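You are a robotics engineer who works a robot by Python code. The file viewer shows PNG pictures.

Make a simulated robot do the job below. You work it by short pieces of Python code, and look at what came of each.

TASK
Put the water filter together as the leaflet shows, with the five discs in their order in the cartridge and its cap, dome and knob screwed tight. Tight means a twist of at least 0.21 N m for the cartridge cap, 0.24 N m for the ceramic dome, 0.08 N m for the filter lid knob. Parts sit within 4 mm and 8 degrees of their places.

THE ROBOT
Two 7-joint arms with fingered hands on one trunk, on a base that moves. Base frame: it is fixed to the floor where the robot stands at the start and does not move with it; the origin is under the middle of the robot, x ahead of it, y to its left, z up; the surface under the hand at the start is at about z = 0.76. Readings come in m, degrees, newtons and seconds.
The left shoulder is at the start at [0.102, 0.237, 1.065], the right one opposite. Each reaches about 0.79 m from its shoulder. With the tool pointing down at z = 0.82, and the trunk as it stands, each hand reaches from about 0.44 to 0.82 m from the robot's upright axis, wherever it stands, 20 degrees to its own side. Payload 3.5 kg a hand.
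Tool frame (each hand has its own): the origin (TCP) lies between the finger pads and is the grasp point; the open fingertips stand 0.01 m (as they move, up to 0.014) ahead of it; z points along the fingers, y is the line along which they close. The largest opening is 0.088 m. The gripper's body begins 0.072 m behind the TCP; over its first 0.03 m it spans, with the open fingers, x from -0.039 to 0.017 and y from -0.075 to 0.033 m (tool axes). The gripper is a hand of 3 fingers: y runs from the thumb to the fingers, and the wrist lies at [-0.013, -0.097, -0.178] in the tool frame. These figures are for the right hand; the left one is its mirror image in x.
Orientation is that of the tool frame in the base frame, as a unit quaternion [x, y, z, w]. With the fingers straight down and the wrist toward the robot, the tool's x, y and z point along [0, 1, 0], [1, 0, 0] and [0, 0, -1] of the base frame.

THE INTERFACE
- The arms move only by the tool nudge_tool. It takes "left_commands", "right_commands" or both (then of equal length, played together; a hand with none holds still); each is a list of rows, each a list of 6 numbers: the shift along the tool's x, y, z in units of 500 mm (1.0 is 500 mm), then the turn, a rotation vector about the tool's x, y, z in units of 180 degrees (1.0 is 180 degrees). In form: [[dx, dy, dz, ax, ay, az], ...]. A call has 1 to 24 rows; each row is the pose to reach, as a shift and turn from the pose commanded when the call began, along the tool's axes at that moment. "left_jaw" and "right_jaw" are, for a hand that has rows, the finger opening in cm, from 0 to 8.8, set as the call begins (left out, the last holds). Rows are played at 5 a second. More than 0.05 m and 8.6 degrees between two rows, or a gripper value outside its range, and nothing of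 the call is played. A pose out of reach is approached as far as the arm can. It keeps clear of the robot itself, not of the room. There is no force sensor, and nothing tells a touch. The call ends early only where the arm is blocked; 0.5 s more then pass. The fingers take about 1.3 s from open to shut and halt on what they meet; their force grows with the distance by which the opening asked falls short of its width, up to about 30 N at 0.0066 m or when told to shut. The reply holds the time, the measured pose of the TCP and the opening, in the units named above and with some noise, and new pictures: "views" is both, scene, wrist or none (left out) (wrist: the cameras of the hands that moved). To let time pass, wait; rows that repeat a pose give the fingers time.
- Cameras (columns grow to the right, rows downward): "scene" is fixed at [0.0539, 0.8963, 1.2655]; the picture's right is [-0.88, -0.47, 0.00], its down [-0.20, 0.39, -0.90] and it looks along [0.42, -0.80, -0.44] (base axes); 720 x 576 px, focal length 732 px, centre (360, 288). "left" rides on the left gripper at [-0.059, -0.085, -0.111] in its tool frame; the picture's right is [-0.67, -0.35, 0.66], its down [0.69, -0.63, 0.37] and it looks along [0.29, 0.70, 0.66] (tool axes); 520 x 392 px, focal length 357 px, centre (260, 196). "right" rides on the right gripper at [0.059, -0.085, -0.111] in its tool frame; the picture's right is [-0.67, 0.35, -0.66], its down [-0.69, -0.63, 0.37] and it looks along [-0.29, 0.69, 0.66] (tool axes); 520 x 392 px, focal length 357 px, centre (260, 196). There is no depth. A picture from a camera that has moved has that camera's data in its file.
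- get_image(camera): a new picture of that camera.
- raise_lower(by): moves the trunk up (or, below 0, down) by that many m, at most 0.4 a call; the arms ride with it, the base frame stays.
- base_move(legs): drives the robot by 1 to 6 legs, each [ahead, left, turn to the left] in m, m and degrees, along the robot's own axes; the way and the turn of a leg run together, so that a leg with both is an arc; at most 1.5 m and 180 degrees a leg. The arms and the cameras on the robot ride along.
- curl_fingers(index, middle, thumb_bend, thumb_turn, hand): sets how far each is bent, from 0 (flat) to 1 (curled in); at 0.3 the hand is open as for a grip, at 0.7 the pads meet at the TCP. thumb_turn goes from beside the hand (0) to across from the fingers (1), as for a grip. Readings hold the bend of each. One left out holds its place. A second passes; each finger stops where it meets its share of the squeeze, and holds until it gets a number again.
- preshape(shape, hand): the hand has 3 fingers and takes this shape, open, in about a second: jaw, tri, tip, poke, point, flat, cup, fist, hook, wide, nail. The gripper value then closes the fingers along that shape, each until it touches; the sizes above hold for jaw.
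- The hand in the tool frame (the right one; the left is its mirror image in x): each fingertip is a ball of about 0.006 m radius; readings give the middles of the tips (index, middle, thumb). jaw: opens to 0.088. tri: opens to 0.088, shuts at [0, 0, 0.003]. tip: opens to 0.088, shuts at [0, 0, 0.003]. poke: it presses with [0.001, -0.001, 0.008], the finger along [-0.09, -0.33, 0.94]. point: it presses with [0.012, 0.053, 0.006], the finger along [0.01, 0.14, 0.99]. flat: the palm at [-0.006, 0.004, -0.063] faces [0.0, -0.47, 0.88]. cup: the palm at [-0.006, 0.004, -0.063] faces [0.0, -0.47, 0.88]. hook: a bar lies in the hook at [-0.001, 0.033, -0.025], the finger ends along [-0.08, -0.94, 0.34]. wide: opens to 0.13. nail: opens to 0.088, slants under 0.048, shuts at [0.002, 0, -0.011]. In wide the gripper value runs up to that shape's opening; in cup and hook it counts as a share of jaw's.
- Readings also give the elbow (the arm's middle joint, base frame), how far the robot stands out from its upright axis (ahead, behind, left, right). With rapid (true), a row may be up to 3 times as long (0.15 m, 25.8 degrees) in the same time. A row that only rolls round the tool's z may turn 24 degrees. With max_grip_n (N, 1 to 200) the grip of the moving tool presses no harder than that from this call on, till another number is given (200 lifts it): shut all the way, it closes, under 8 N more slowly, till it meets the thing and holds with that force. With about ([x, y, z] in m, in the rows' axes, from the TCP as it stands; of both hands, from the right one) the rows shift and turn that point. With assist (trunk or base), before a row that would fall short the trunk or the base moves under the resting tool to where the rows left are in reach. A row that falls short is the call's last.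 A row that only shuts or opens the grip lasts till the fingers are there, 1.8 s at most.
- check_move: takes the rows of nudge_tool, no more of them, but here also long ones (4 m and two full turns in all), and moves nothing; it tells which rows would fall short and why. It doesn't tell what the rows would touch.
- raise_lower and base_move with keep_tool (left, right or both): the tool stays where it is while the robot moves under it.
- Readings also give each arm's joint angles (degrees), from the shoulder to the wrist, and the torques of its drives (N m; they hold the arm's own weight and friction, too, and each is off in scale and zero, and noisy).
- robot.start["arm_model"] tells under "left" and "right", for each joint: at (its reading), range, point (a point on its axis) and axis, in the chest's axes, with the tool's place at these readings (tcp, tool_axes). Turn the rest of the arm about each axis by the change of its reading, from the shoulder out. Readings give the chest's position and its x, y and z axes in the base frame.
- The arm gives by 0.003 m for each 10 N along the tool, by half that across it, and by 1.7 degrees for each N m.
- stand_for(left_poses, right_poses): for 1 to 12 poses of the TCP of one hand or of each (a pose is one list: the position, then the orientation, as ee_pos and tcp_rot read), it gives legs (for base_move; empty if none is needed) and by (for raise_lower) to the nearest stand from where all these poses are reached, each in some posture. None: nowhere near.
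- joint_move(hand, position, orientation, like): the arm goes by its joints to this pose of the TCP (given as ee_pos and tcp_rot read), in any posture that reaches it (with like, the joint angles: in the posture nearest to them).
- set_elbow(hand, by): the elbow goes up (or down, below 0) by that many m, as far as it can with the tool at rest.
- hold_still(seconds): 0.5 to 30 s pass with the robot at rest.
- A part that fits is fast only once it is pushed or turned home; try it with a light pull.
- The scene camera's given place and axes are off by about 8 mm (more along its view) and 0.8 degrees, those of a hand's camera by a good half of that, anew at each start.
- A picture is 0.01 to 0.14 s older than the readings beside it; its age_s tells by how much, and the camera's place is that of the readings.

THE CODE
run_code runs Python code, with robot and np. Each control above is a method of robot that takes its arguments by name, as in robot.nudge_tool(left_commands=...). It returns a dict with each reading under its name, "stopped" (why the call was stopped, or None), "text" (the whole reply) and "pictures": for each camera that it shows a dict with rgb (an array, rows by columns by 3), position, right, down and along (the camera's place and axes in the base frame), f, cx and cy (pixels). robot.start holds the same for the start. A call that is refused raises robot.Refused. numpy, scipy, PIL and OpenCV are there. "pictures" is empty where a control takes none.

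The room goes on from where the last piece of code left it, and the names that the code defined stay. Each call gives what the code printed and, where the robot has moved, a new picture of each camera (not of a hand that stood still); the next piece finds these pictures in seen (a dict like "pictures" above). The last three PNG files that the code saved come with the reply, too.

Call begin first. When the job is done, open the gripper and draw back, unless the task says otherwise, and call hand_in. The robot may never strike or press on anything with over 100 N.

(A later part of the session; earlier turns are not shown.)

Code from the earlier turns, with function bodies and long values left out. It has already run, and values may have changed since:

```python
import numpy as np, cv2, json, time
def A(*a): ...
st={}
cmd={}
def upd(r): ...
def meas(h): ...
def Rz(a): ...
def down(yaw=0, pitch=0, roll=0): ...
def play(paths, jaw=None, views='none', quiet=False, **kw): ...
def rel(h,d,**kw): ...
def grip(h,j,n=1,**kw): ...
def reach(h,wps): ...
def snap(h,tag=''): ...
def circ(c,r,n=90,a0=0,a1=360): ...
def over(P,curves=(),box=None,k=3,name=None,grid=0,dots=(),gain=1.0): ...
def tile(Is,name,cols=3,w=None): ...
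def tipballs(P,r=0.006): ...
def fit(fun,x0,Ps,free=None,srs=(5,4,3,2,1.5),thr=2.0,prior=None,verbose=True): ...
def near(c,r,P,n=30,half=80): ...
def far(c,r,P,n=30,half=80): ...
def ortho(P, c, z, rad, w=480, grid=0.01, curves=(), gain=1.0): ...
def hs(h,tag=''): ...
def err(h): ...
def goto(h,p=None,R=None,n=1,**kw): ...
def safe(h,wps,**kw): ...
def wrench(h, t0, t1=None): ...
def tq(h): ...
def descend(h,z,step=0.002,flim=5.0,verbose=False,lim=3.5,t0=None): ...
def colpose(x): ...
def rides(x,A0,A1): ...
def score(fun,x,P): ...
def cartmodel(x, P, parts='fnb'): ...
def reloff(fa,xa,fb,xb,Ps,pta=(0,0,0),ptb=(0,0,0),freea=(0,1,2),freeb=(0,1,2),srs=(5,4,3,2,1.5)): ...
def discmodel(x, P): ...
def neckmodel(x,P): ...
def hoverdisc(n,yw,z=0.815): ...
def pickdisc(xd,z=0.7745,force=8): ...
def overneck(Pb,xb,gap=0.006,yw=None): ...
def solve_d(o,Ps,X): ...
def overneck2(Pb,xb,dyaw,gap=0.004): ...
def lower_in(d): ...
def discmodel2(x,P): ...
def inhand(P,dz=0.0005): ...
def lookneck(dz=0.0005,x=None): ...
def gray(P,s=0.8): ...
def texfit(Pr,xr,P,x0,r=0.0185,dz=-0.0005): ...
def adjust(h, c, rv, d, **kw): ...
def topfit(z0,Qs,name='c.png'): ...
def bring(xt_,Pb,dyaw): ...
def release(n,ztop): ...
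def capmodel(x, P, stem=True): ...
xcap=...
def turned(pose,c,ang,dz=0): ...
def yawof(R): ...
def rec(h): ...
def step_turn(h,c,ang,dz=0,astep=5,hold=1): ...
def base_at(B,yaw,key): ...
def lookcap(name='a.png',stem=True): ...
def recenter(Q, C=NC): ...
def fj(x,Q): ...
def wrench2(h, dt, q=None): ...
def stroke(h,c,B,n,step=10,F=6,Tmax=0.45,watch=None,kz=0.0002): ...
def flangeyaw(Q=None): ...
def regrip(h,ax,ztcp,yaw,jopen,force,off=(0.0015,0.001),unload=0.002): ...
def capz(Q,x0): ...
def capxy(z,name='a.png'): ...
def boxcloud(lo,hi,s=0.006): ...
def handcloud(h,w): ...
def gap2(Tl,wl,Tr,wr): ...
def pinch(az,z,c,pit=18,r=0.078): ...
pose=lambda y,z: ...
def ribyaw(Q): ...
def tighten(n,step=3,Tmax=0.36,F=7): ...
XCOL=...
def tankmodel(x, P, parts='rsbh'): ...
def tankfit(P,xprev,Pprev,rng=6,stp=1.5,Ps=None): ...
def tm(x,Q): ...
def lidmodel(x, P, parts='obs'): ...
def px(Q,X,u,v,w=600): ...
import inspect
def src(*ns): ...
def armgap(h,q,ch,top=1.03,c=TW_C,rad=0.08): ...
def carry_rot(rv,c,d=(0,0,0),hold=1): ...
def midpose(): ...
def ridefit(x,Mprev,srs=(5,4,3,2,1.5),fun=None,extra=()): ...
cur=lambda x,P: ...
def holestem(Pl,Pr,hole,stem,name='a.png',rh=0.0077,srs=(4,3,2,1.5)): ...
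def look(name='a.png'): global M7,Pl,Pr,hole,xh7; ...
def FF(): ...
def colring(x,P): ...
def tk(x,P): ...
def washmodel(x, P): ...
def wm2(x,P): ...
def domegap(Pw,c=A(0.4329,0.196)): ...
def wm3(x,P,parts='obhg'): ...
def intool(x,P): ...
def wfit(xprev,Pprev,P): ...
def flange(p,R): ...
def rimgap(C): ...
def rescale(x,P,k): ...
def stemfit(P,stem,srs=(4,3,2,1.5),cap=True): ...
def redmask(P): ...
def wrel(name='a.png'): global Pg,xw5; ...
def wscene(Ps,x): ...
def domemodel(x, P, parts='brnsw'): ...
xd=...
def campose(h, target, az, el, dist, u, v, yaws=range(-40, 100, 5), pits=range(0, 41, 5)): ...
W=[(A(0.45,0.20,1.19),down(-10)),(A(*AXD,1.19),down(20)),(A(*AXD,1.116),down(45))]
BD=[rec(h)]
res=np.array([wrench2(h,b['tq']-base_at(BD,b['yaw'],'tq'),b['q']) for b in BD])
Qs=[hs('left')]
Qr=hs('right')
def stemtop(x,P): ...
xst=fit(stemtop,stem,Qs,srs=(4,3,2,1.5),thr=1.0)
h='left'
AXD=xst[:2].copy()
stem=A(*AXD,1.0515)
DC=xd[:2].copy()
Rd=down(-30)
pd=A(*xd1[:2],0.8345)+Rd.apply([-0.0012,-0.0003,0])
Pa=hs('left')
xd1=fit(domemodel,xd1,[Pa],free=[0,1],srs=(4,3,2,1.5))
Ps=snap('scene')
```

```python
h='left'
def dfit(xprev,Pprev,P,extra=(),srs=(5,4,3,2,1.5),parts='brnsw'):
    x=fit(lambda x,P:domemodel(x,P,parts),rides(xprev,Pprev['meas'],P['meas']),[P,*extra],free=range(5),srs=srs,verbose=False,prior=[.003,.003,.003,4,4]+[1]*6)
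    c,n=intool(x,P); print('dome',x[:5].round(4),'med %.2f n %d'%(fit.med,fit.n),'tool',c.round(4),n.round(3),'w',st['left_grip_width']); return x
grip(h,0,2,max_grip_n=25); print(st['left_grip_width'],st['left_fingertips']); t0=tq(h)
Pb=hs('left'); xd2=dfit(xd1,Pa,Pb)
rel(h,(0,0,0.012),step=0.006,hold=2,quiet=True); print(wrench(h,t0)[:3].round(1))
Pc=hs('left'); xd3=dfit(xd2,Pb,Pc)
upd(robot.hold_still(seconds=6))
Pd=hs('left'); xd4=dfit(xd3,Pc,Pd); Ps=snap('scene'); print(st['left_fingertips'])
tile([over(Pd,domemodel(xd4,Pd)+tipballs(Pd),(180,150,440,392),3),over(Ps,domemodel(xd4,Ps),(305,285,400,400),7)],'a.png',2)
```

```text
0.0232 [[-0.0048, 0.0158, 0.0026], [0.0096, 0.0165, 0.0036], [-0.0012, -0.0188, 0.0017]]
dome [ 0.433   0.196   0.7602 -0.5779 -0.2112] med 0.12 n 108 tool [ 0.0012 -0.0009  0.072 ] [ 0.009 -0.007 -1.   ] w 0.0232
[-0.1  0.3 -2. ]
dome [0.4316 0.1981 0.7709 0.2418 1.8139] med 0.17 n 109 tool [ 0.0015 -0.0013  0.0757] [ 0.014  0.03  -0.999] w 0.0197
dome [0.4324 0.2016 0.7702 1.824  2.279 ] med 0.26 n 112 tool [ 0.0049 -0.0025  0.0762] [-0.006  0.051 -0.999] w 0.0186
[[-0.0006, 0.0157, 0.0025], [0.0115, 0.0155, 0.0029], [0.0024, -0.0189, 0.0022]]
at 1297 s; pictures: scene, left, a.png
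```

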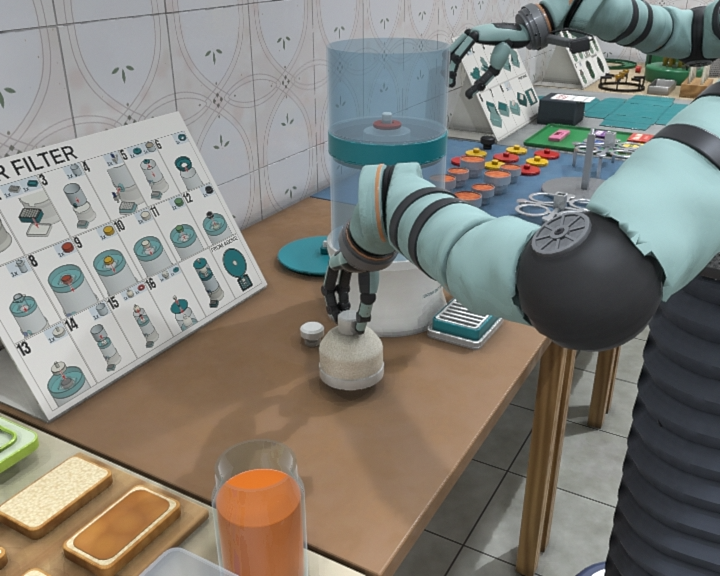

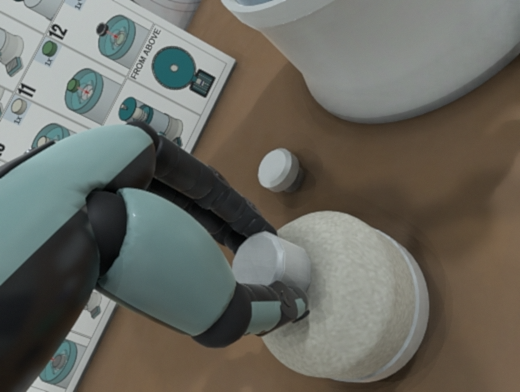

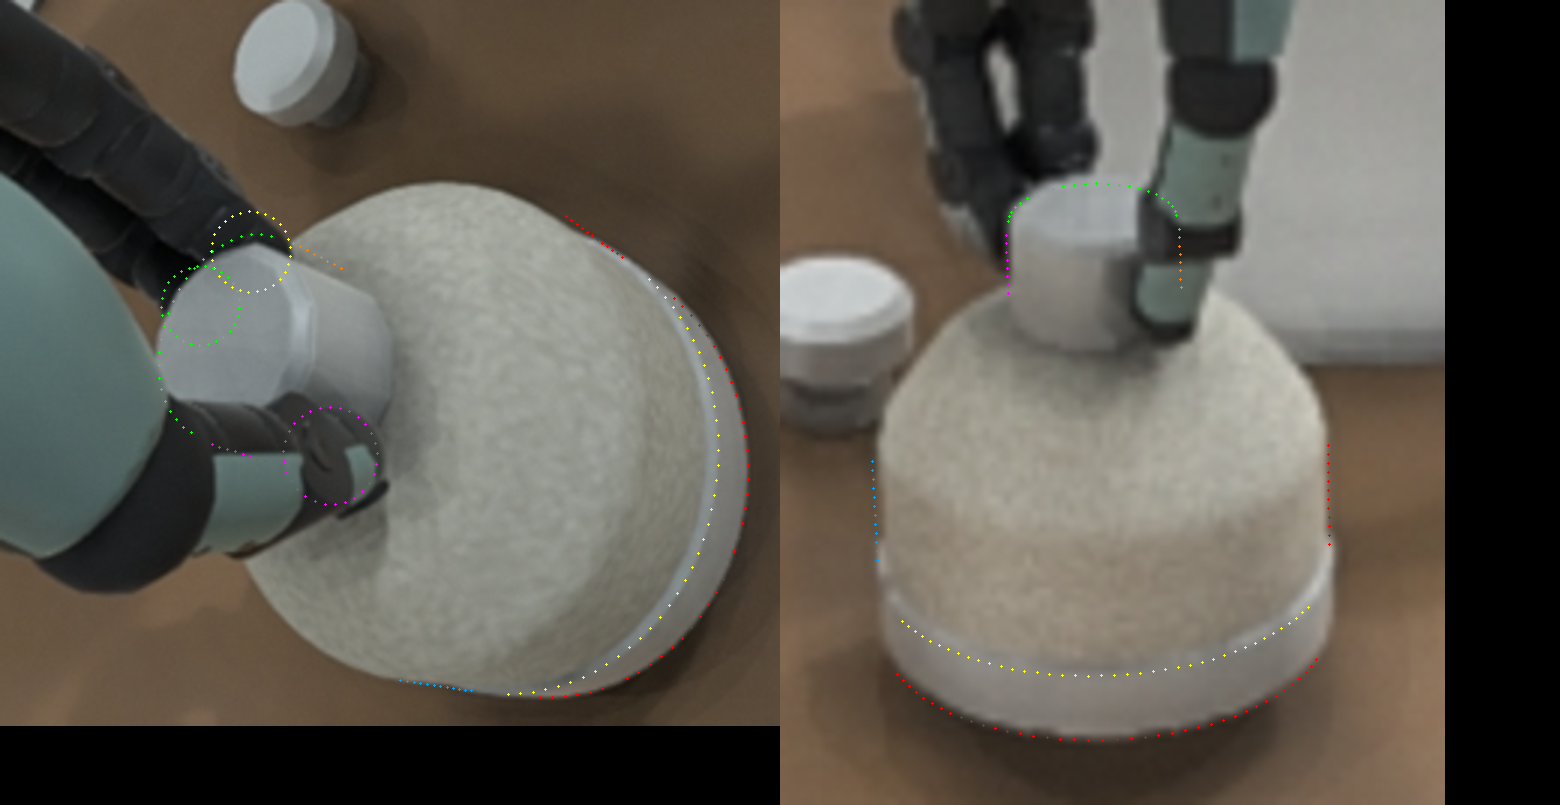

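```python
h='left'
rel(h,(0,0,-0.006),hold=1,quiet=True)
for i in range(4):
    upd(robot.hold_still(seconds=2))
    Pe=hs('left'); xd4=dfit(xd4,Pd,Pe,srs=(3,2,1.5)); Pd=Pe; print(st['left_fingertips'])
    if A(st['left_fingertips'])[2,0]>0.005: break
over(Pd,domemodel(xd4,Pd)+tipballs(Pd),(180,150,440,392),3,name='a.png')
```

```text
dome [0.4334 0.1996 0.7649 1.2182 3.5662] med 0.58 n 76 tool [ 0.0044 -0.0026  0.0764] [ 0.015  0.065 -0.998] w 0.018
[[-0.0081, 0.0174, 0.0037], [0.0112, 0.0159, 0.0022], [-0.0008, -0.0173, 0.0018]]
dome [0.4319 0.1991 0.7695 2.0824 2.3938] med 0.51 n 71 tool [ 0.0033 -0.0035  0.0718] [-0.009  0.055 -0.998] w 0.0191
[[-0.0076, 0.0166, 0.0041], [0.0099, 0.016, 0.0036], [0.0002, -0.0173, 0.0016]]
dome [0.4326 0.1987 0.7696 2.0321 0.903 ] med 0.41 n 70 tool [ 0.0032 -0.0028  0.0717] [-0.021  0.032 -0.999] w 0.0186
[[-0.0097, 0.0156, 0.0036], [0.0099, 0.016, 0.0036], [-0.0004, -0.0182, 0.0019]]
dome [ 0.4311  0.1984  0.7759  2.4349 -1.9125] med 0.51 n 65 tool [ 0.0023 -0.0039  0.0654] [-0.052 -0.007 -0.999] w 0.0181
[[-0.0062, 0.0163, 0.0044], [0.01, 0.0139, 0.003], [-0.0015, -0.018, 0.0021]]
at 1305 s; pictures: scene, left, a.png
```

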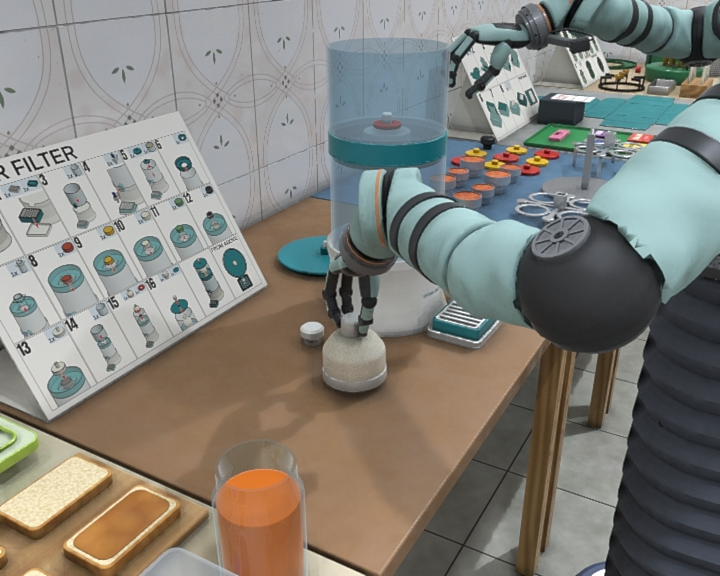

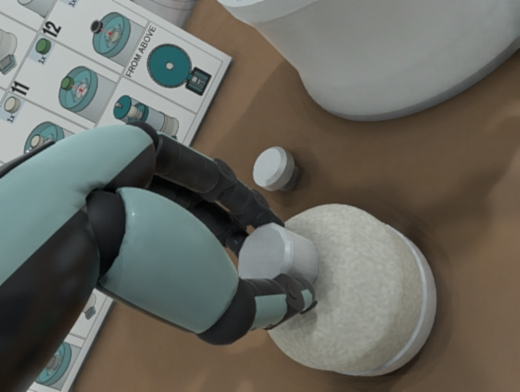

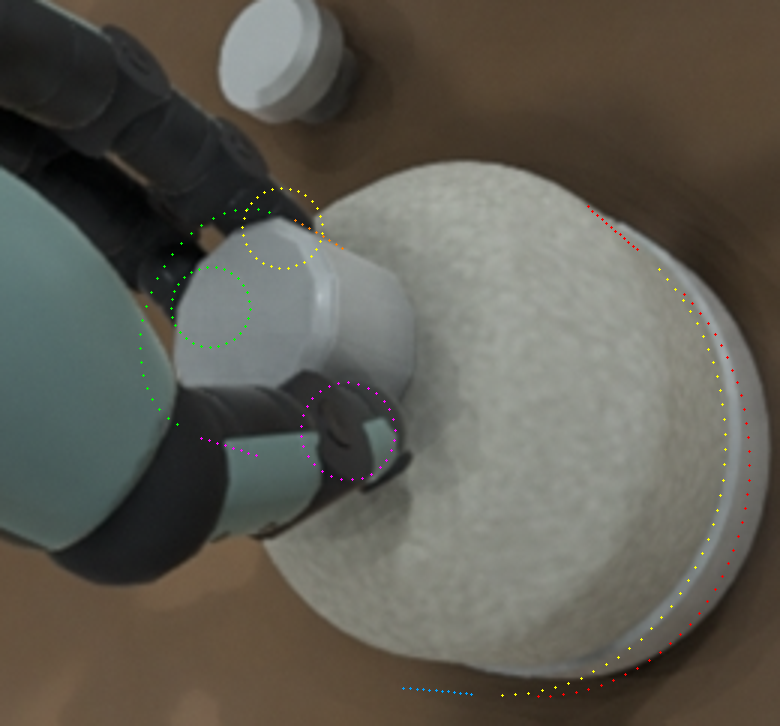

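```python
h='left'
ok=descend(h,0.832,step=0.002,flim=4.5,verbose=False)
grip(h,5.0,2); rel(h,(0,0,0.01),hold=1,quiet=True)
Pa=hs('left'); x0=np.array(xd1); 
best=max([fit(domemodel,x0+np.r_[dx,dy,np.zeros(9)],[Pa],free=[0,1],srs=(6,4,3,2,1.5),verbose=False) for dx in(-.003,0,.003) for dy in(-.003,0,.003)],key=lambda x:score(domemodel,x,Pa)); xd1=best; print(xd1[:2])
pd=A(*xd1[:2],0.8335)+Rd.apply([-0.0012,0.0005,0])
goto(h,pd+[0,0,0.005],Rd); goto(h,pd,Rd)
Pa=hs('left'); xd1=fit(domemodel,xd1,[Pa],free=[0,1],srs=(4,3,2,1.5)); print('axis in tool',intool(xd1,Pa)[0].round(4))
grip(h,0,2,max_grip_n=12); print(st['left_grip_width'],st['left_fingertips'])
Pb=hs('left'); xd2=dfit(xd1,Pa,Pb)
rel(h,(0,0,0.008),step=0.004,hold=2,quiet=True)
Pd=hs('left'); xd4=dfit(xd2,Pb,Pd); print(st['left_fingertips'])
for i in range(4):
    upd(robot.hold_still(seconds=2))
    Pe=hs('left'); xd4=dfit(xd4,Pd,Pe,srs=(5,3,2,1.5)); Pd=Pe; print(st['left_fingertips'])
over(Pd,domemodel(xd4,Pd)+tipballs(Pd),(180,150,440,392),3,name='a.png')
```

```text
CONTACT z 0.8325 meas [0.4322 0.1951 0.8344] e [-0.3 -0.1  1.9] a [ 0.02 -0.26 -0.16] F [-2.5  0.5  7.5] T [ 0.21 -0.01  0.16]
[0.433  0.1962]
   n 109 med 0.19 [0.4329 0.1966 0.759  0.     0.     0.     0.04   0.0133 0.015  0.081  0.04  ]
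axis in tool [0.0017 0.     0.0749]
0.0232 [[-0.0057, 0.0165, 0.0043], [0.0089, 0.0162, 0.0025], [-0.0003, -0.0201, 0.0018]]
dome [ 0.4325  0.1969  0.7591 -0.141   0.0432] med 0.13 n 104 tool [ 0.0018 -0.0004  0.0747] [-0.001 -0.003 -1.   ] w 0.0232
dome [0.4333 0.1996 0.7673 1.0173 0.7449] med 0.23 n 111 tool [ 0.0038 -0.0008  0.0758] [-0.014  0.017 -1.   ] w 0.0232
[[-0.0054, 0.0163, 0.0037], [0.0099, 0.0157, 0.0022], [-0.0003, -0.0201, 0.0018]]
dome [0.4332 0.1995 0.7676 0.8924 0.5656] med 0.18 n 109 tool [ 0.0037 -0.0008  0.0754] [-0.014  0.013 -1.   ] w 0.0232
[[-0.0054, 0.0163, 0.0037], [0.0099, 0.0157, 0.0022], [-0.0003, -0.0201, 0.0018]]
dome [0.4332 0.1995 0.7676 0.8931 0.5844] med 0.18 n 111 tool [ 0.0037 -0.0008  0.0754] [-0.014  0.014 -1.   ] w 0.0232
[[-0.0054, 0.0163, 0.0037], [0.0099, 0.0157, 0.0022], [-0.0003, -0.0201, 0.0018]]
dome [ 0.4328  0.1971  0.7627 -0.3077  2.5448] med 0.28 n 111 tool [ 0.0014 -0.      0.0803] [ 0.021  0.033 -0.999] w 0.0218
[[-0.005, 0.0162, 0.0041], [0.0091, 0.0171, 0.0028], [-0.0001, -0.019, 0.0019]]
dome [0.4323 0.1982 0.7667 0.2829 1.6564] med 0.18 n 112 tool [ 0.0021 -0.001   0.0763] [ 0.005  0.025 -1.   ] w 0.0227
[[-0.005, 0.0162, 0.0041], [0.0088, 0.0163, 0.0035], [-0.0005, -0.0191, 0.0022]]
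at 1323 s; pictures: scene, left, a.png
```

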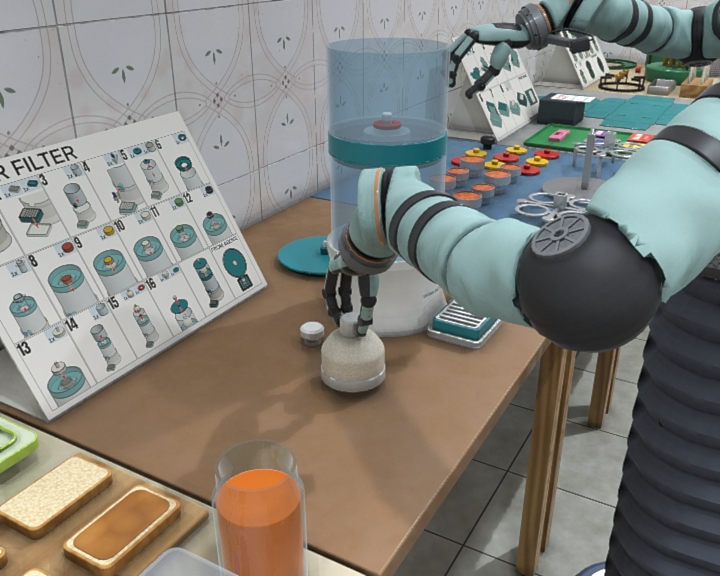

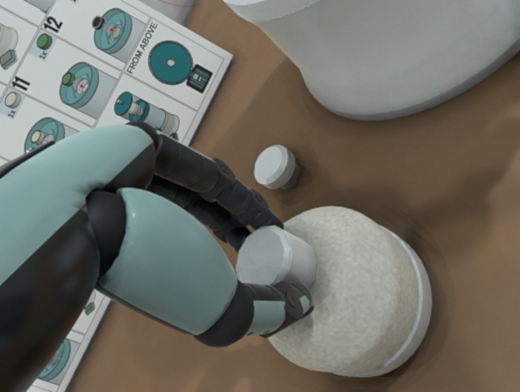

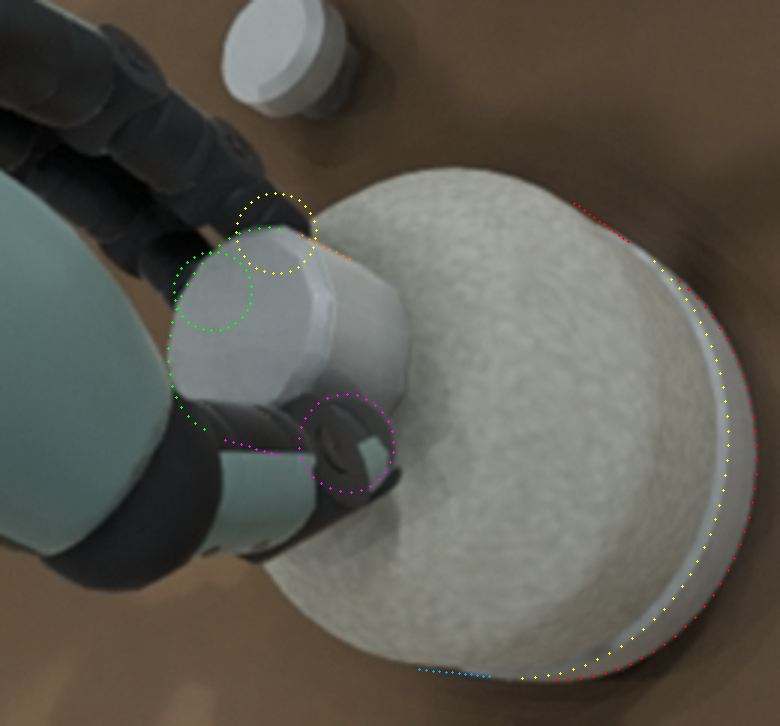

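```python
h='left'
def domez(Ps,x):
    xs=fit(lambda x,P:domemodel(x,P,'bns'),x,[Ps],free=[0,2],srs=(3,2,1.5),verbose=False); return xs[2]
for i in range(4):
    if i==2:
        p0,R0_=cmd[h]; play({h:[(p0+A(0,0.01,0.003),R0_),(p0+A(0.005,0.02,0.006),R0_),(p0+A(0.01,0.02,0.006),Rz(6)*R0_),(p0+A(0.005,0.01,0.003),Rz(3)*R0_),(p0,R0_),(p0,R0_)]},quiet=True)
    else: upd(robot.hold_still(seconds=4))
    Pe=hs('left'); Ps=snap('scene'); xd4=dfit(xd4,Pd,Pe,srs=(5,3,2,1.5)); Pd=Pe; print(st['left_fingertips'],'scene: tcp-bottom %.4f'%(meas(h)[0][2]-domez(Ps,xd4)))
tile([over(Pd,domemodel(xd4,Pd)+tipballs(Pd),(180,150,440,392),3),over(Ps,domemodel(xd4,Ps),(305,285,400,400),7)],'a.png',2)
```

```text
dome [0.4323 0.1982 0.7668 0.2808 1.5902] med 0.16 n 110 tool [ 0.0021 -0.001   0.0762] [ 0.004  0.024 -1.   ] w 0.0227
[[-0.005, 0.0162, 0.0041], [0.0088, 0.0163, 0.0035], [-0.0005, -0.0191, 0.0022]] scene: tcp-bottom 0.0751
dome [0.4327 0.1983 0.7668 0.3083 1.0227] med 0.19 n 112 tool [ 0.0024 -0.0007  0.0762] [-0.001  0.015 -1.   ] w 0.0227
[[-0.0049, 0.0157, 0.0022], [0.0079, 0.015, 0.0032], [0.0008, -0.0203, 0.0018]] scene: tcp-bottom 0.0752
dome [0.433  0.1984 0.7665 0.4567 0.5108] med 0.17 n 111 tool [ 0.0029 -0.0006  0.0761] [-0.008  0.013 -1.   ] w 0.0223
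[[-0.0048, 0.0161, 0.004], [0.0079, 0.015, 0.0032], [-0.0015, -0.02, 0.002]] scene: tcp-bottom 0.0750
dome [0.4326 0.1987 0.7671 0.6656 0.5906] med 0.13 n 105 tool [ 0.0028 -0.0009  0.0755] [-0.01   0.016 -1.   ] w 0.0226
[[-0.0051, 0.0167, 0.0038], [0.0079, 0.015, 0.0032], [-0.0015, -0.02, 0.002]] scene: tcp-bottom 0.0750
at 1337 s; pictures: scene, a.png
```

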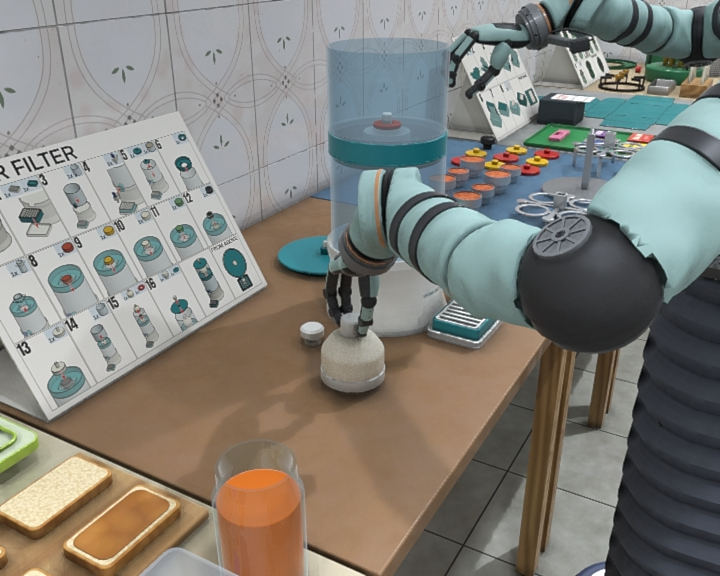

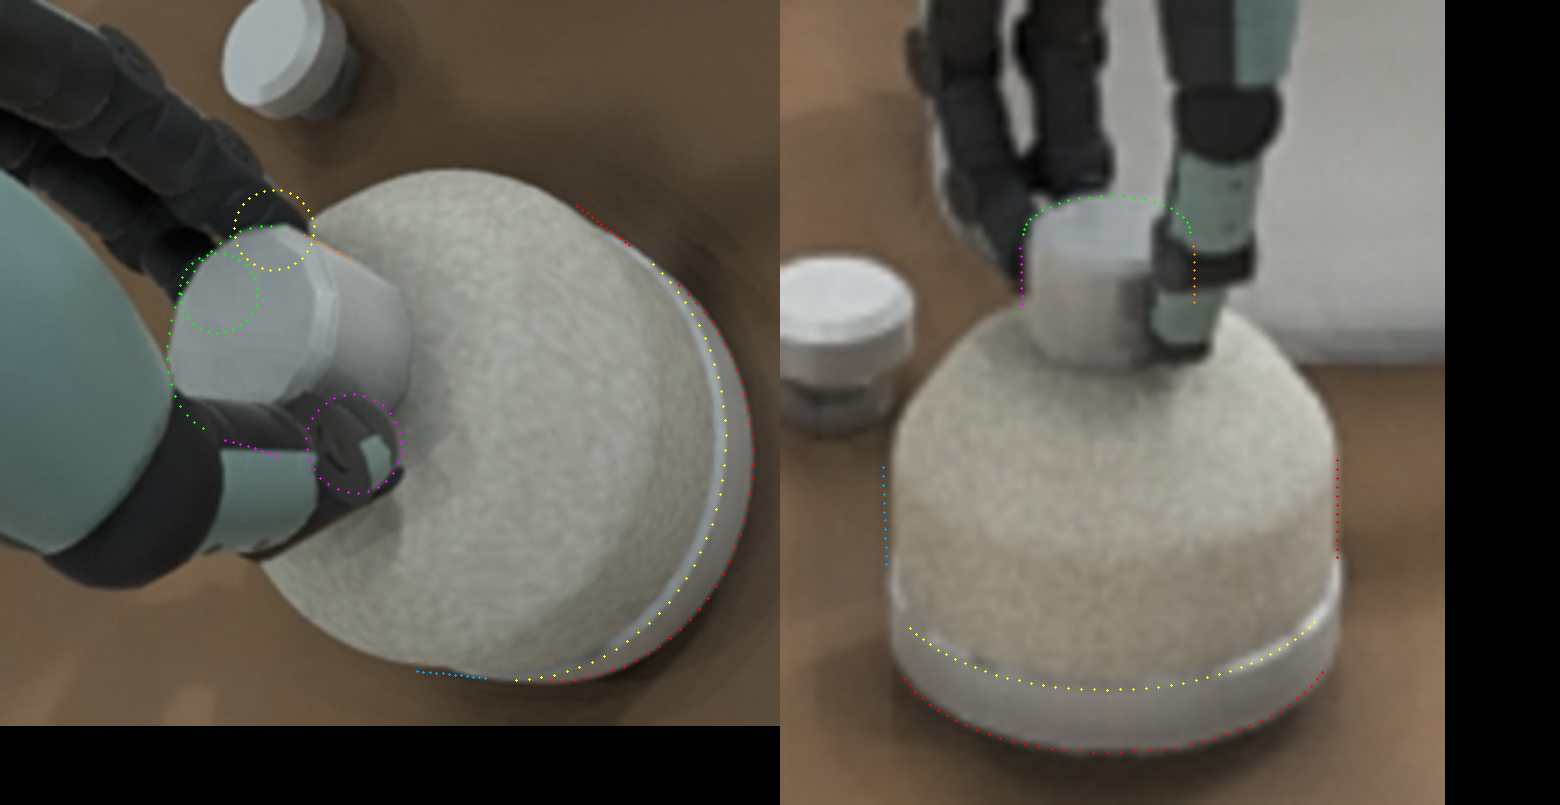

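```python
h='left'
cd,nd=intool(xd4,Pd); cd[2]=0.0752; print(cd,nd)
Rs=down(38); pS=A(*AXD,0)-Rs.apply(cd)*[1,1,0]
W=[(A(0.44,0.21,1.05),down(-25)),(A(0.46,0.19,1.24),down(0)),(pS+[0,0,1.24],Rs),(pS+[0,0,1.11],Rs)]
print(reach(h,W)[0])
safe(h,W[:2],step=0.025,astep=5)
Pe=hs('left'); xd4=dfit(xd4,Pd,Pe); Pd=Pe; print(st['left_fingertips'])
if abs(intool(xd4,Pd)[0][2]-0.076)<0.003:
    safe(h,W[2:3],step=0.022,astep=5); print(err(h))
    Pe=hs('left'); xd4=dfit(xd4,Pd,Pe); Pd=Pe; print(st['left_fingertips'])
    goto(h,pS+[0,0,1.139],Rs,step=0.02)
    Pe=hs('left'); xd4=dfit(xd4,Pd,Pe); Pd=Pe; print(st['left_fingertips'])
Ps=snap('scene'); Pr=hs('right')
sc=[circ(stem,0.007,24)]
tile([over(Pd,domemodel(xd4,Pd)+sc,(200,150,480,392),3),over(Ps,domemodel(xd4,Ps)+sc,(340,25,440,145),7),over(Pr,domemodel(xd4,Pr)+sc,(50,0,260,200),4)],'a.png',2)
```

```text
[ 0.0028 -0.0009  0.0752] [-0.0105  0.0161 -0.9998]
True
dome [ 0.4571  0.1925  1.1618 -2.249   6.2992] med 0.27 n 110 tool [ 0.0026 -0.0017  0.0784] [ 0.037  0.114 -0.993] w 0.0226
[[-0.0052, 0.0164, 0.0041], [0.0079, 0.015, 0.0032], [-0.0015, -0.02, 0.002]]
(array([-0.3497, -1.0587,  0.1   ]), array([0.    , 0.    , 0.0486]))
dome [ 0.484  -0.0064  1.1614 -6.8086  2.5806] med 0.27 n 107 tool [ 0.0026 -0.0017  0.0787] [ 0.066  0.108 -0.992] w 0.0221
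[[-0.0052, 0.0164, 0.0041], [0.0107, 0.0175, 0.0033], [0.0024, -0.0185, 0.0028]]
dome [ 0.4851 -0.0057  1.0602 -6.2103  2.7668] med 0.23 n 107 tool [ 0.0023 -0.0015  0.0785] [ 0.056  0.1   -0.993] w 0.022
[[-0.0052, 0.0164, 0.0041], [0.0092, 0.0178, 0.0029], [-0.0001, -0.0186, 0.0025]]
at 1347 s; pictures: scene, left, a.png
```

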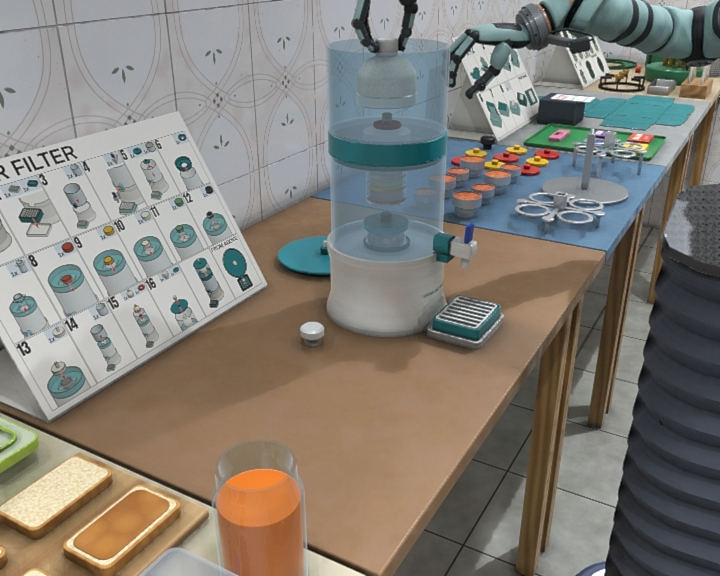

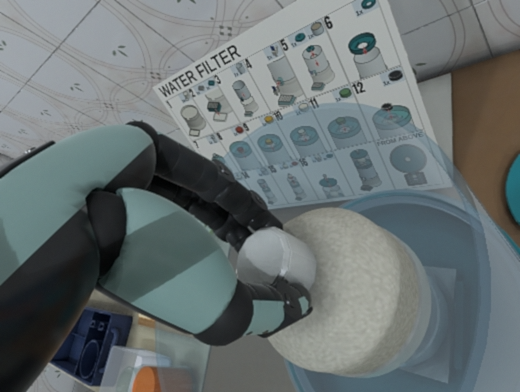

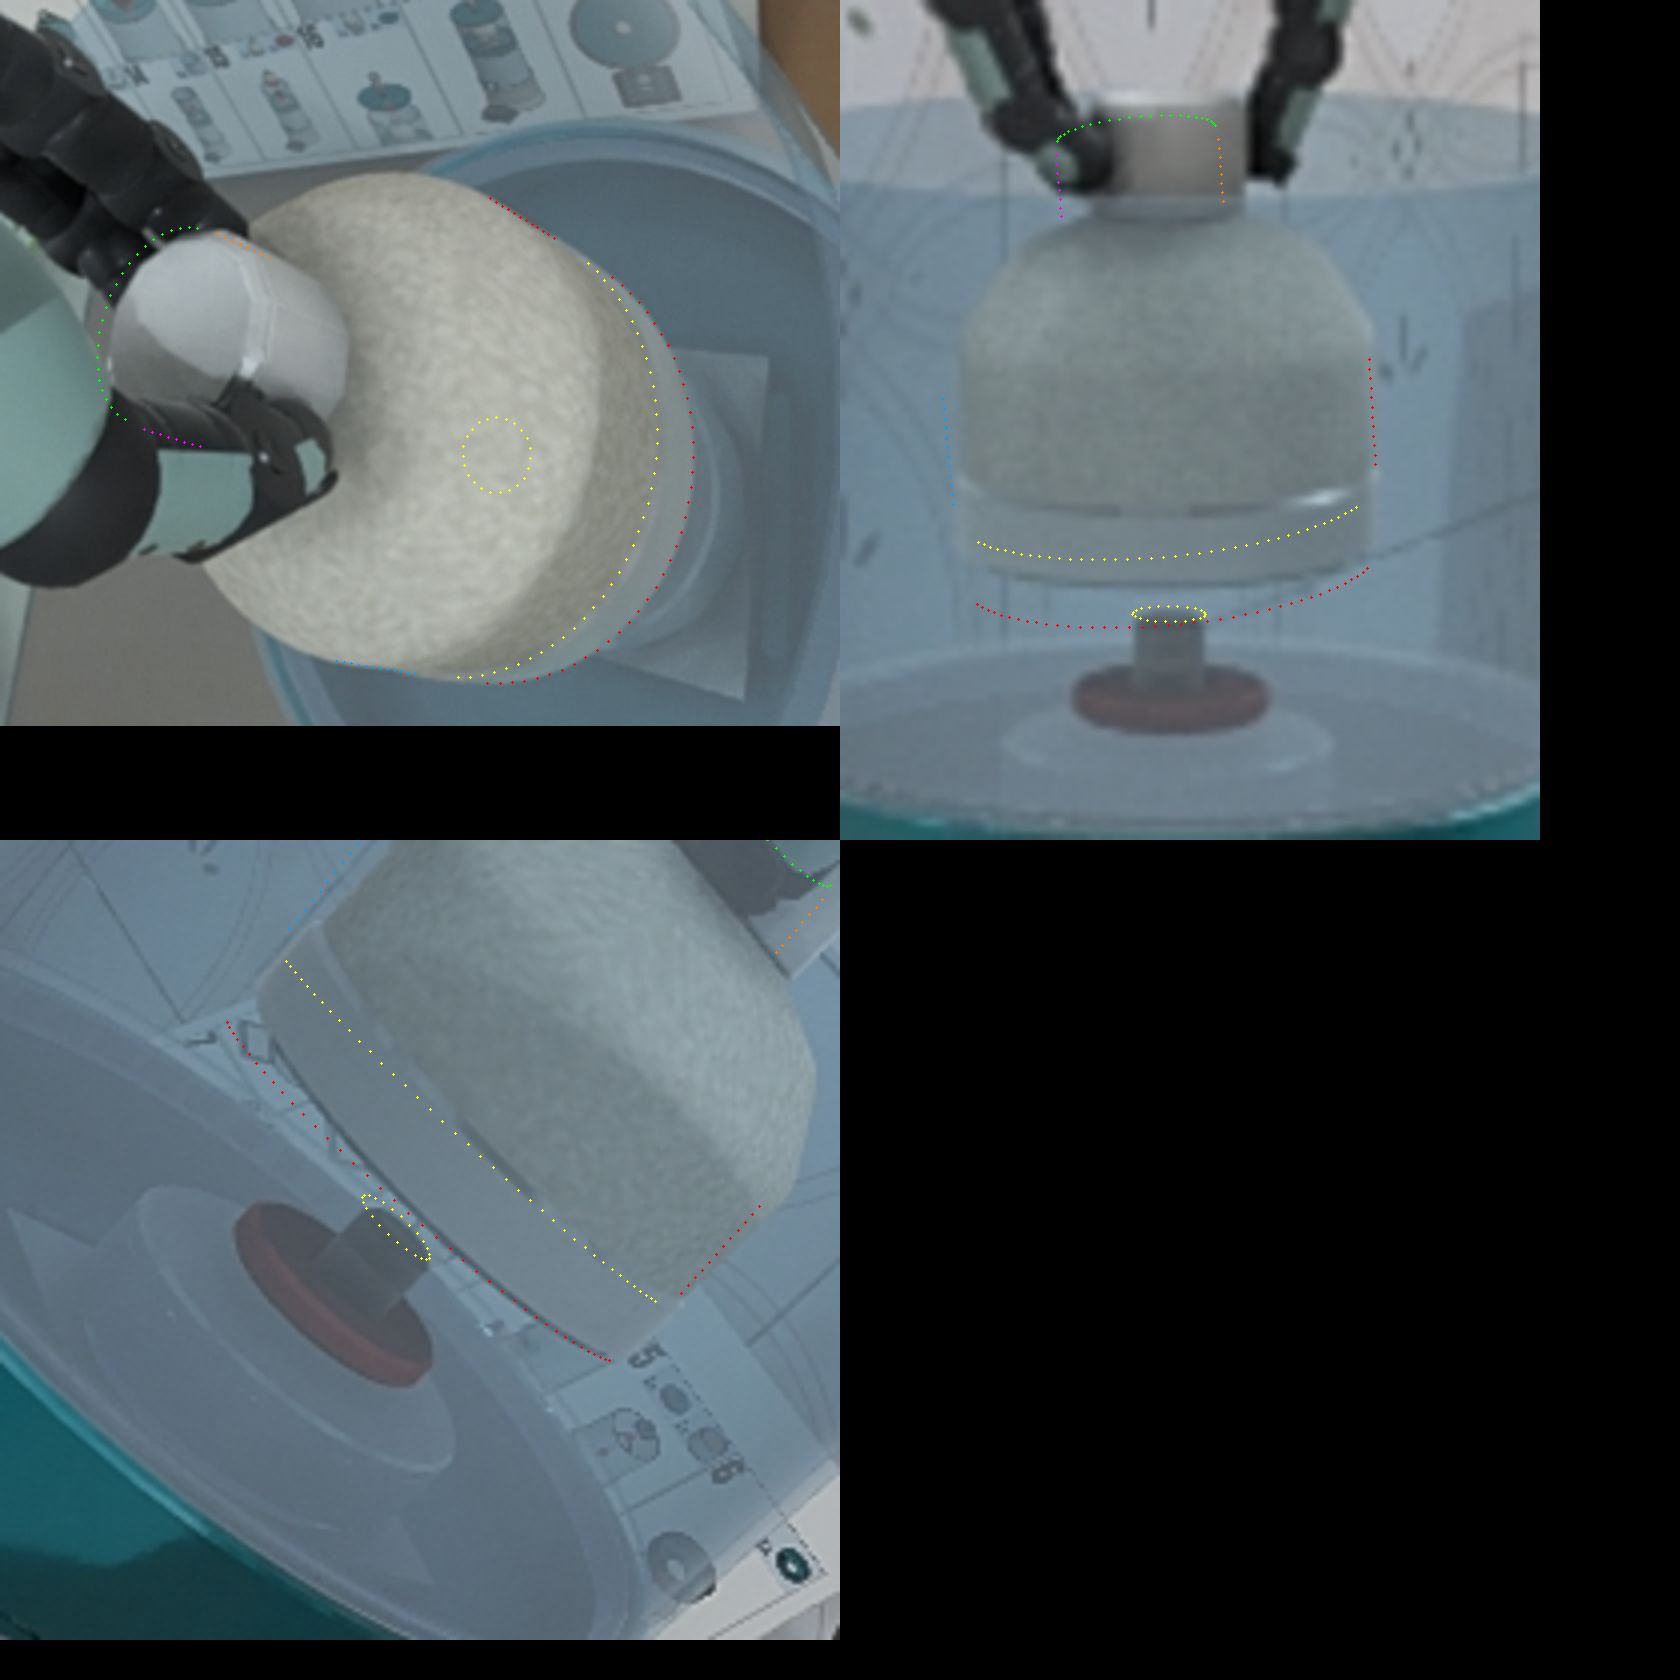

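```python
h='left'
def refmodel(s,P):
    cam=P['position']-s; a=np.arctan2(cam[1],cam[0]); out=[]
    for s_ in(-1,1):
        e=A(np.cos(a+s_*1.54),np.sin(a+s_*1.54),0)*0.007; out.append(np.linspace(s+e-[0,0,0.003],s+e-[0,0,0.012],10))
    out.append(near(s-[0,0,0.0235],xcap[6]-0.0003,P,40,100)); return out
def tied(P,name=None):
    e1=P['right'];e2=P['down']
    b=fit(lambda x,P:refmodel(stem+x[0]*e1+x[1]*e2,P),[0,0],[P],srs=(4,3,2,1.5),verbose=False,thr=1.0)
    return -(b[0]*e1+b[1]*e2)
def shifted(P,d): Q=dict(P); Q['position']=P['position']+d; return Q
dS=tied(Ps); dR=tied(Pr); print(dS,dR)
def dm2(x,P,parts='bwgns'): # ring bottom, ring sides, body sides, nub
    c,R=colpose(x); rr,hr,rn,ht,rb=x[6:11]; cam=R.inv().apply(P['position']-c); Q={'position':cam}; a=np.arctan2(cam[1],cam[0]); D=np.hypot(cam[0],cam[1]); out=[]
    if 'b' in parts: out.append(near((0,0,0.0),rr-0.001,Q,40,62))
    if 'n' in parts: out.append(far((0,0,ht-0.0003),rn-0.001,Q,14,60))
    for s_ in(-1,1):
        for key,r,z0,z1,n in(('s',rn,ht-0.014,ht-0.003,8),('w',rb,hr+0.004,0.036,14),('g',rr,0.003,hr-0.002,7)):
            if key in parts:
                b=a+s_*np.arccos(min(.99,r/D)); e_=A(np.cos(b),np.sin(b),0)*r; out.append(np.linspace(e_+A(0,0,z0),e_+A(0,0,z1),n))
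    return [c+R.apply(o) for o in out]
x0=A(0.485,-0.005,1.0635,0,0,0,0.040,0.0133,0.0145,0.0807,0.039)
Qs,Qr=shifted(Ps,dS),shifted(Pr,dR)
xD=fit(lambda x,P:dm2(x,P,'bwg'),x0,[Qs,Qr],free=[0,1,2,3,4,6,10],srs=(5,4,3,2,1.5),thr=1.0)
print('dome - stem',((xD[:3]-stem)*1000).round(1))
def side(Qs,Qr,x,name): tile([over(Qs,dm2(x,Qs)+refmodel(stem,Qs),(340,25,440,145),7,gain=1.3),over(Qr,dm2(x,Qr)+refmodel(stem,Qr),(50,0,260,200),4,gain=1.3)],name,2)
side(Qs,Qr,xD,'a.png')
```

```text
[ 0.0002 -0.0005  0.0012] [-0.0003  0.0014  0.0005]
   n 159 med 0.20 [ 0.486  -0.0046  1.0648 -0.1635  0.5447  0.      0.0396  0.0133  0.0145  0.0807  0.0388]
dome - stem [ 1.2  0.1 13.3]
at 1347 s; pictures: a.png
```

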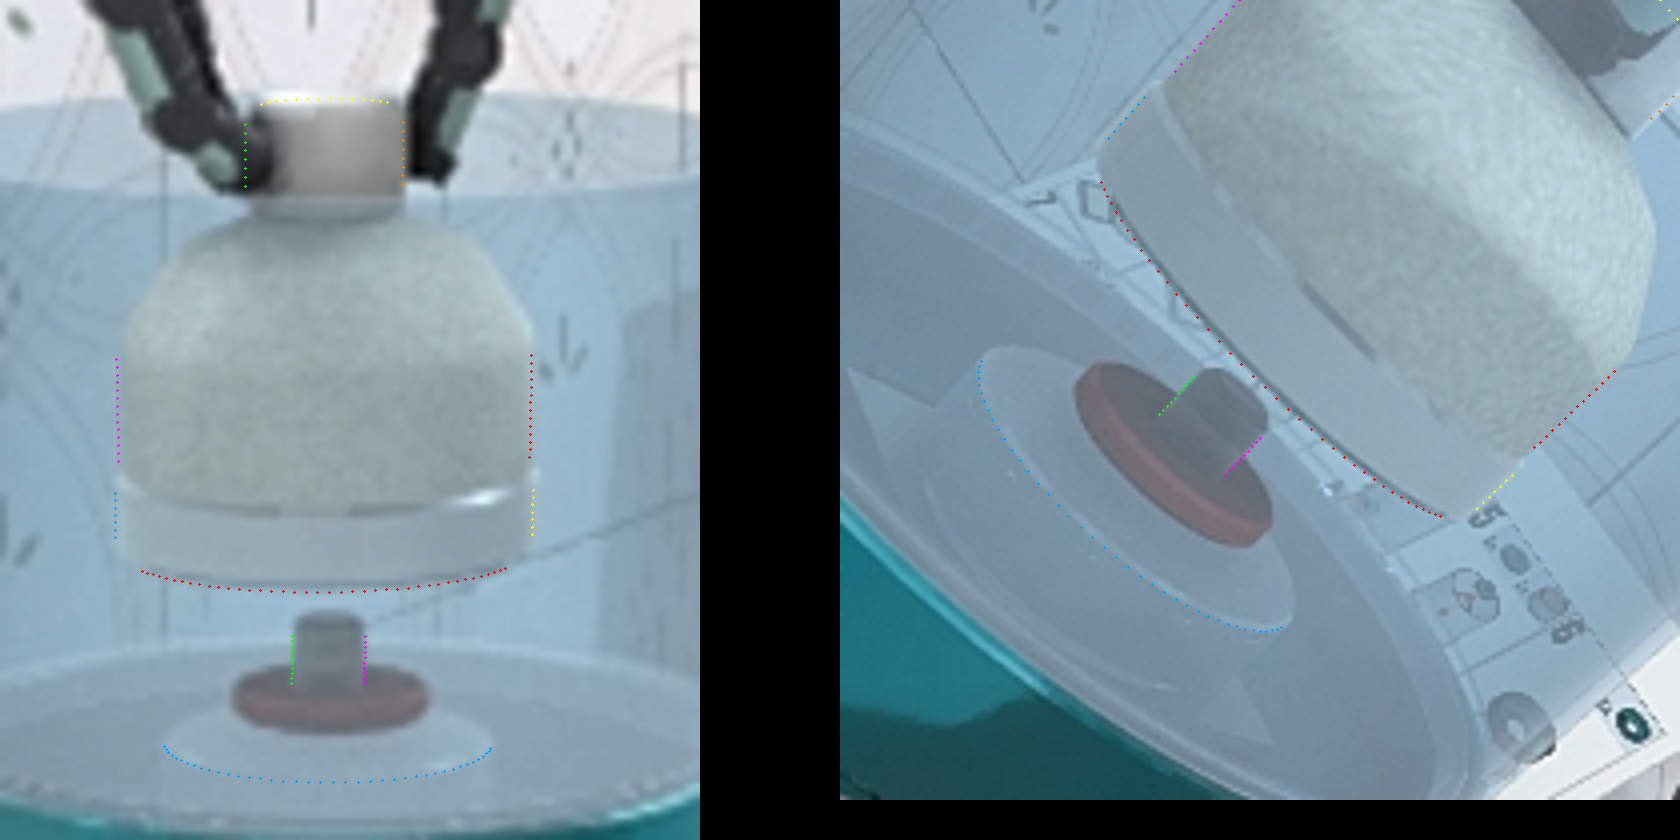

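```python
h='left'; Qr0=Qr
def fixedR():
    P=hs('right'); Q=dict(P)
    for k in('position','right','down','along'): Q[k]=Qr0[k]
    e1=Q['right'];e2=Q['down']
    f=lambda x,P:[near(stem+x[0]*e1+x[1]*e2-[0,0,0.0235],xcap[6]-0.0003,P,40,80),near(A(0.4837,-0.0055,1.028)+dC+x[0]*e1+x[1]*e2,0.080,P,60,70),near(A(0.4837,-0.0055,1.000)+dC+x[0]*e1+x[1]*e2,0.080,P,60,70)]
    b=fit(f,[0,0],[Q],srs=(3,2,1.5),verbose=False,thr=1.0); Q['shift']=b
    return Q
dC=np.zeros(3)
dC=fit(lambda x,P:[near(A(0.4837,-0.0055,1.028)+x,0.080,P,60,70),near(A(0.4837,-0.0055,1.000)+x,0.080,P,60,70)],[0,0,0],[Qr0],srs=(4,3,2,1.5),prior=[.003]*3)
def dlook(dz=0,name='a.png',x=None):
    global xD,Qs,Qr
    Qs=shifted(snap('scene'),dS); Qr=fixedR(); x0=np.array(xD if x is None else x); x0[2]+=dz
    xD=fit(lambda x,P:dm2(x,P,'bwg'),x0,[Qs,Qr],free=range(5),srs=(5,4,3,2,1.5),thr=1.0,verbose=False)
    print('dome-stem',((xD[:3]-stem)*1000).round(1),'tilt',xD[3:5].round(1),'med %.2f n %d'%(fit.med,fit.n),'Rshift',(Qr['shift']*1000).round(1),'tcp-bottom %.4f'%(meas('left')[0][2]-xD[2]))
    if name: side(Qs,Qr,xD,name)
    return xD[:3]-stem
rel(h,(-0.0009,0,-0.010),step=0.005,hold=2,quiet=True)
d=dlook(-0.010)
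```

```text
n 84 med 0.39 [0.0005 0.0012 0.    ]
dome-stem [-0.8 -0.2  4.3] tilt [-1.   1.4] med 0.21 n 161 Rshift [0.1 0.1] tcp-bottom 0.0741
at 1348 s; pictures: scene, left, a.png
```

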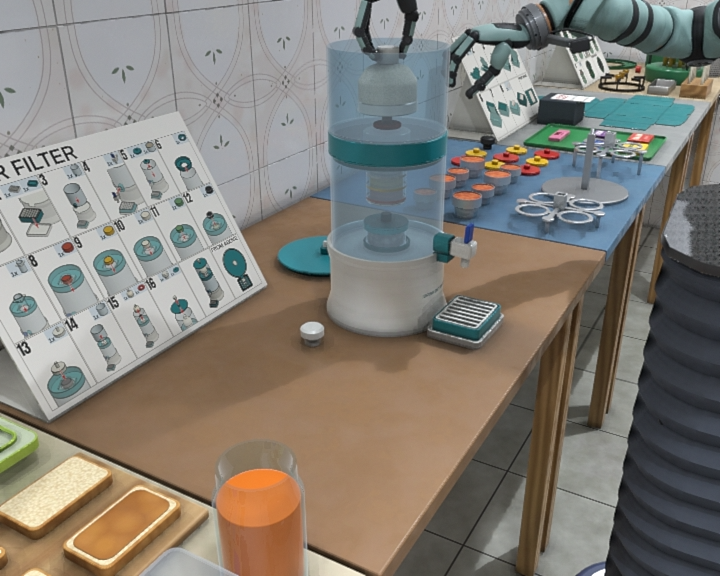

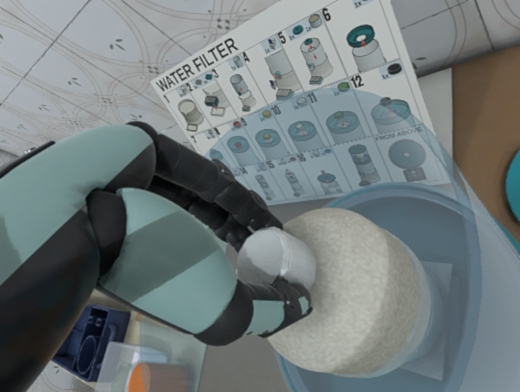

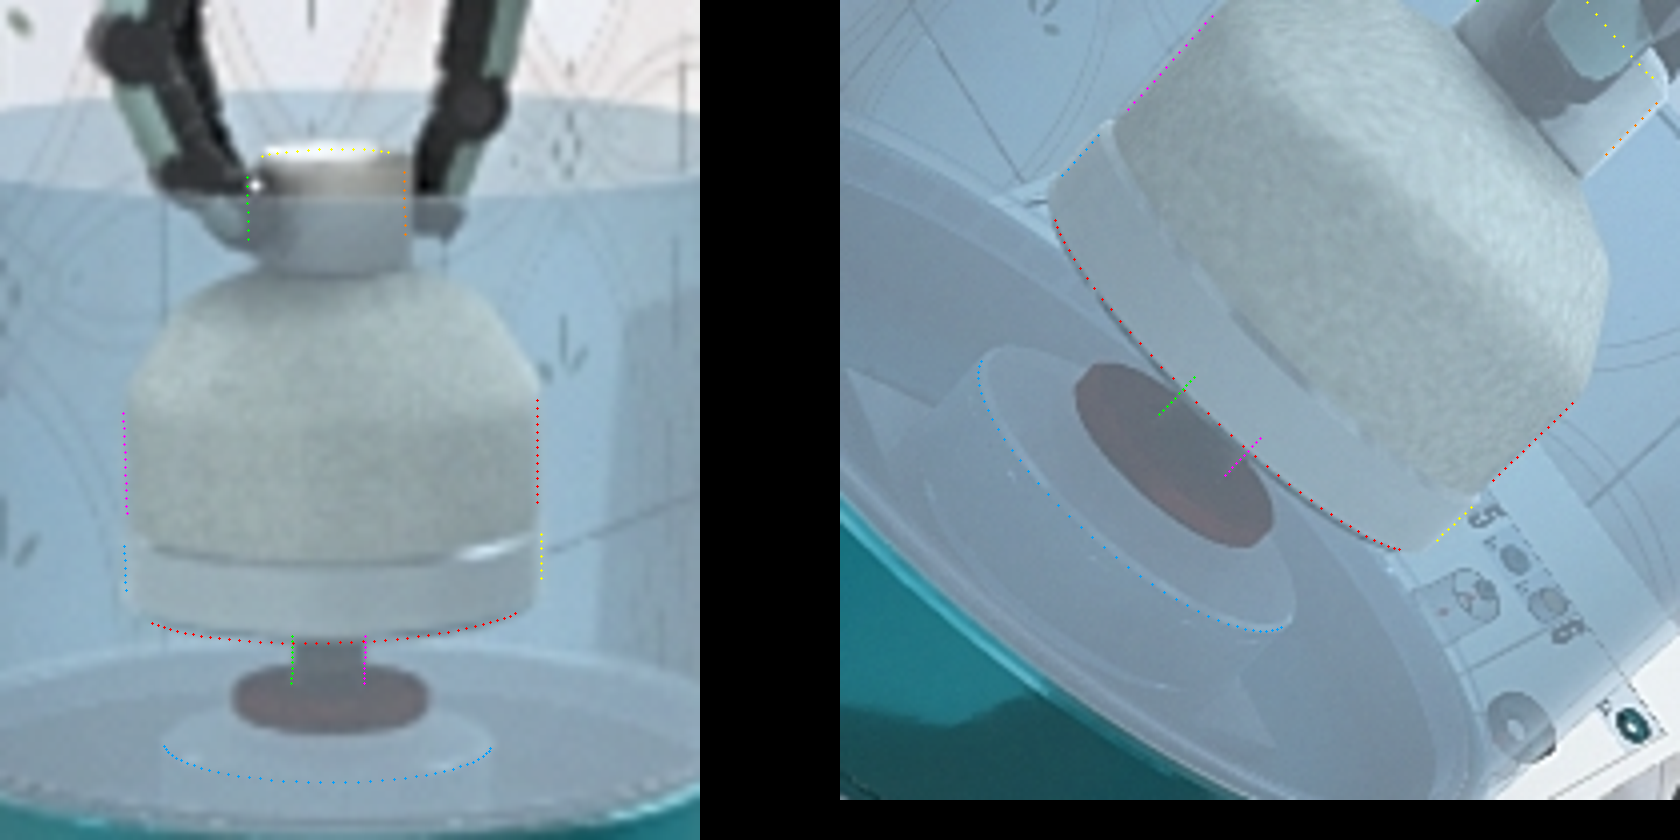

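```python
h='left'
rel(h,(0.0003,0.0001,-0.002),hold=1,quiet=True); t0=tq(h); d=dlook(-0.002,None)
for i in range(10):
    rel(h,(0,0,-0.0017),hold=1,quiet=True); W_=wrench(h,t0); print('cmd %.4f'%cmd[h][0][2],'e',err(h)[0].round(1),'F',W_[:3].round(1),end=' | ')
    d=dlook(-0.001,None)
    if W_[2]>4.0: break
side(Qs,Qr,xD,'a.png')
```

```text
dome-stem [0.2 0.3 2.4] tilt [-0.4  1.4] med 0.25 n 163 Rshift [0.1 0. ] tcp-bottom 0.0742
cmd 1.1253 e [-0.5 -1.2  1.5] F [-0.4 -0.2  0.9] | dome-stem [-0.3 -0.9  1.4] tilt [-0.2  0.8] med 0.18 n 163 Rshift [0.1 0.1] tcp-bottom 0.0739
cmd 1.1236 e [-0.4 -1.2  1.3] F [-3.1  3.2  0.6] | dome-stem [-0.2 -1.5 -0.2] tilt [0.2 0.6] med 0.29 n 162 Rshift [0.1 0.1] tcp-bottom 0.0736
cmd 1.1219 e [-0.5 -1.3 -0.6] F [-0.5  2.2  0.2] | dome-stem [-0.  -0.9 -2.5] tilt [0.1 0.5] med 0.22 n 163 Rshift [0.1 0.1] tcp-bottom 0.0723
cmd 1.1202 e [-0.5 -1.1  1.7] F [-2.4  3.6 -0.1] | dome-stem [ 0.3 -0.1 -3.3] tilt [ 1.1 -0.4] med 0.21 n 163 Rshift [-0.   0.1] tcp-bottom 0.0737
cmd 1.1185 e [-0.1 -0.9  2.3] F [-4.8  4.4 -0.1] | dome-stem [ 0.7 -0.1 -5.1] tilt [ 0.6 -1.2] med 0.19 n 164 Rshift [0.1 0.2] tcp-bottom 0.0744
cmd 1.1168 e [-0.  -1.1  3.6] F [-5.   3.9  4.4] | dome-stem [ 1.  -0.5 -5.2] tilt [ 0.6 -1.2] med 0.19 n 161 Rshift [0.3 0.5] tcp-bottom 0.0741
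at 1352 s; pictures: scene, left, a.png
```

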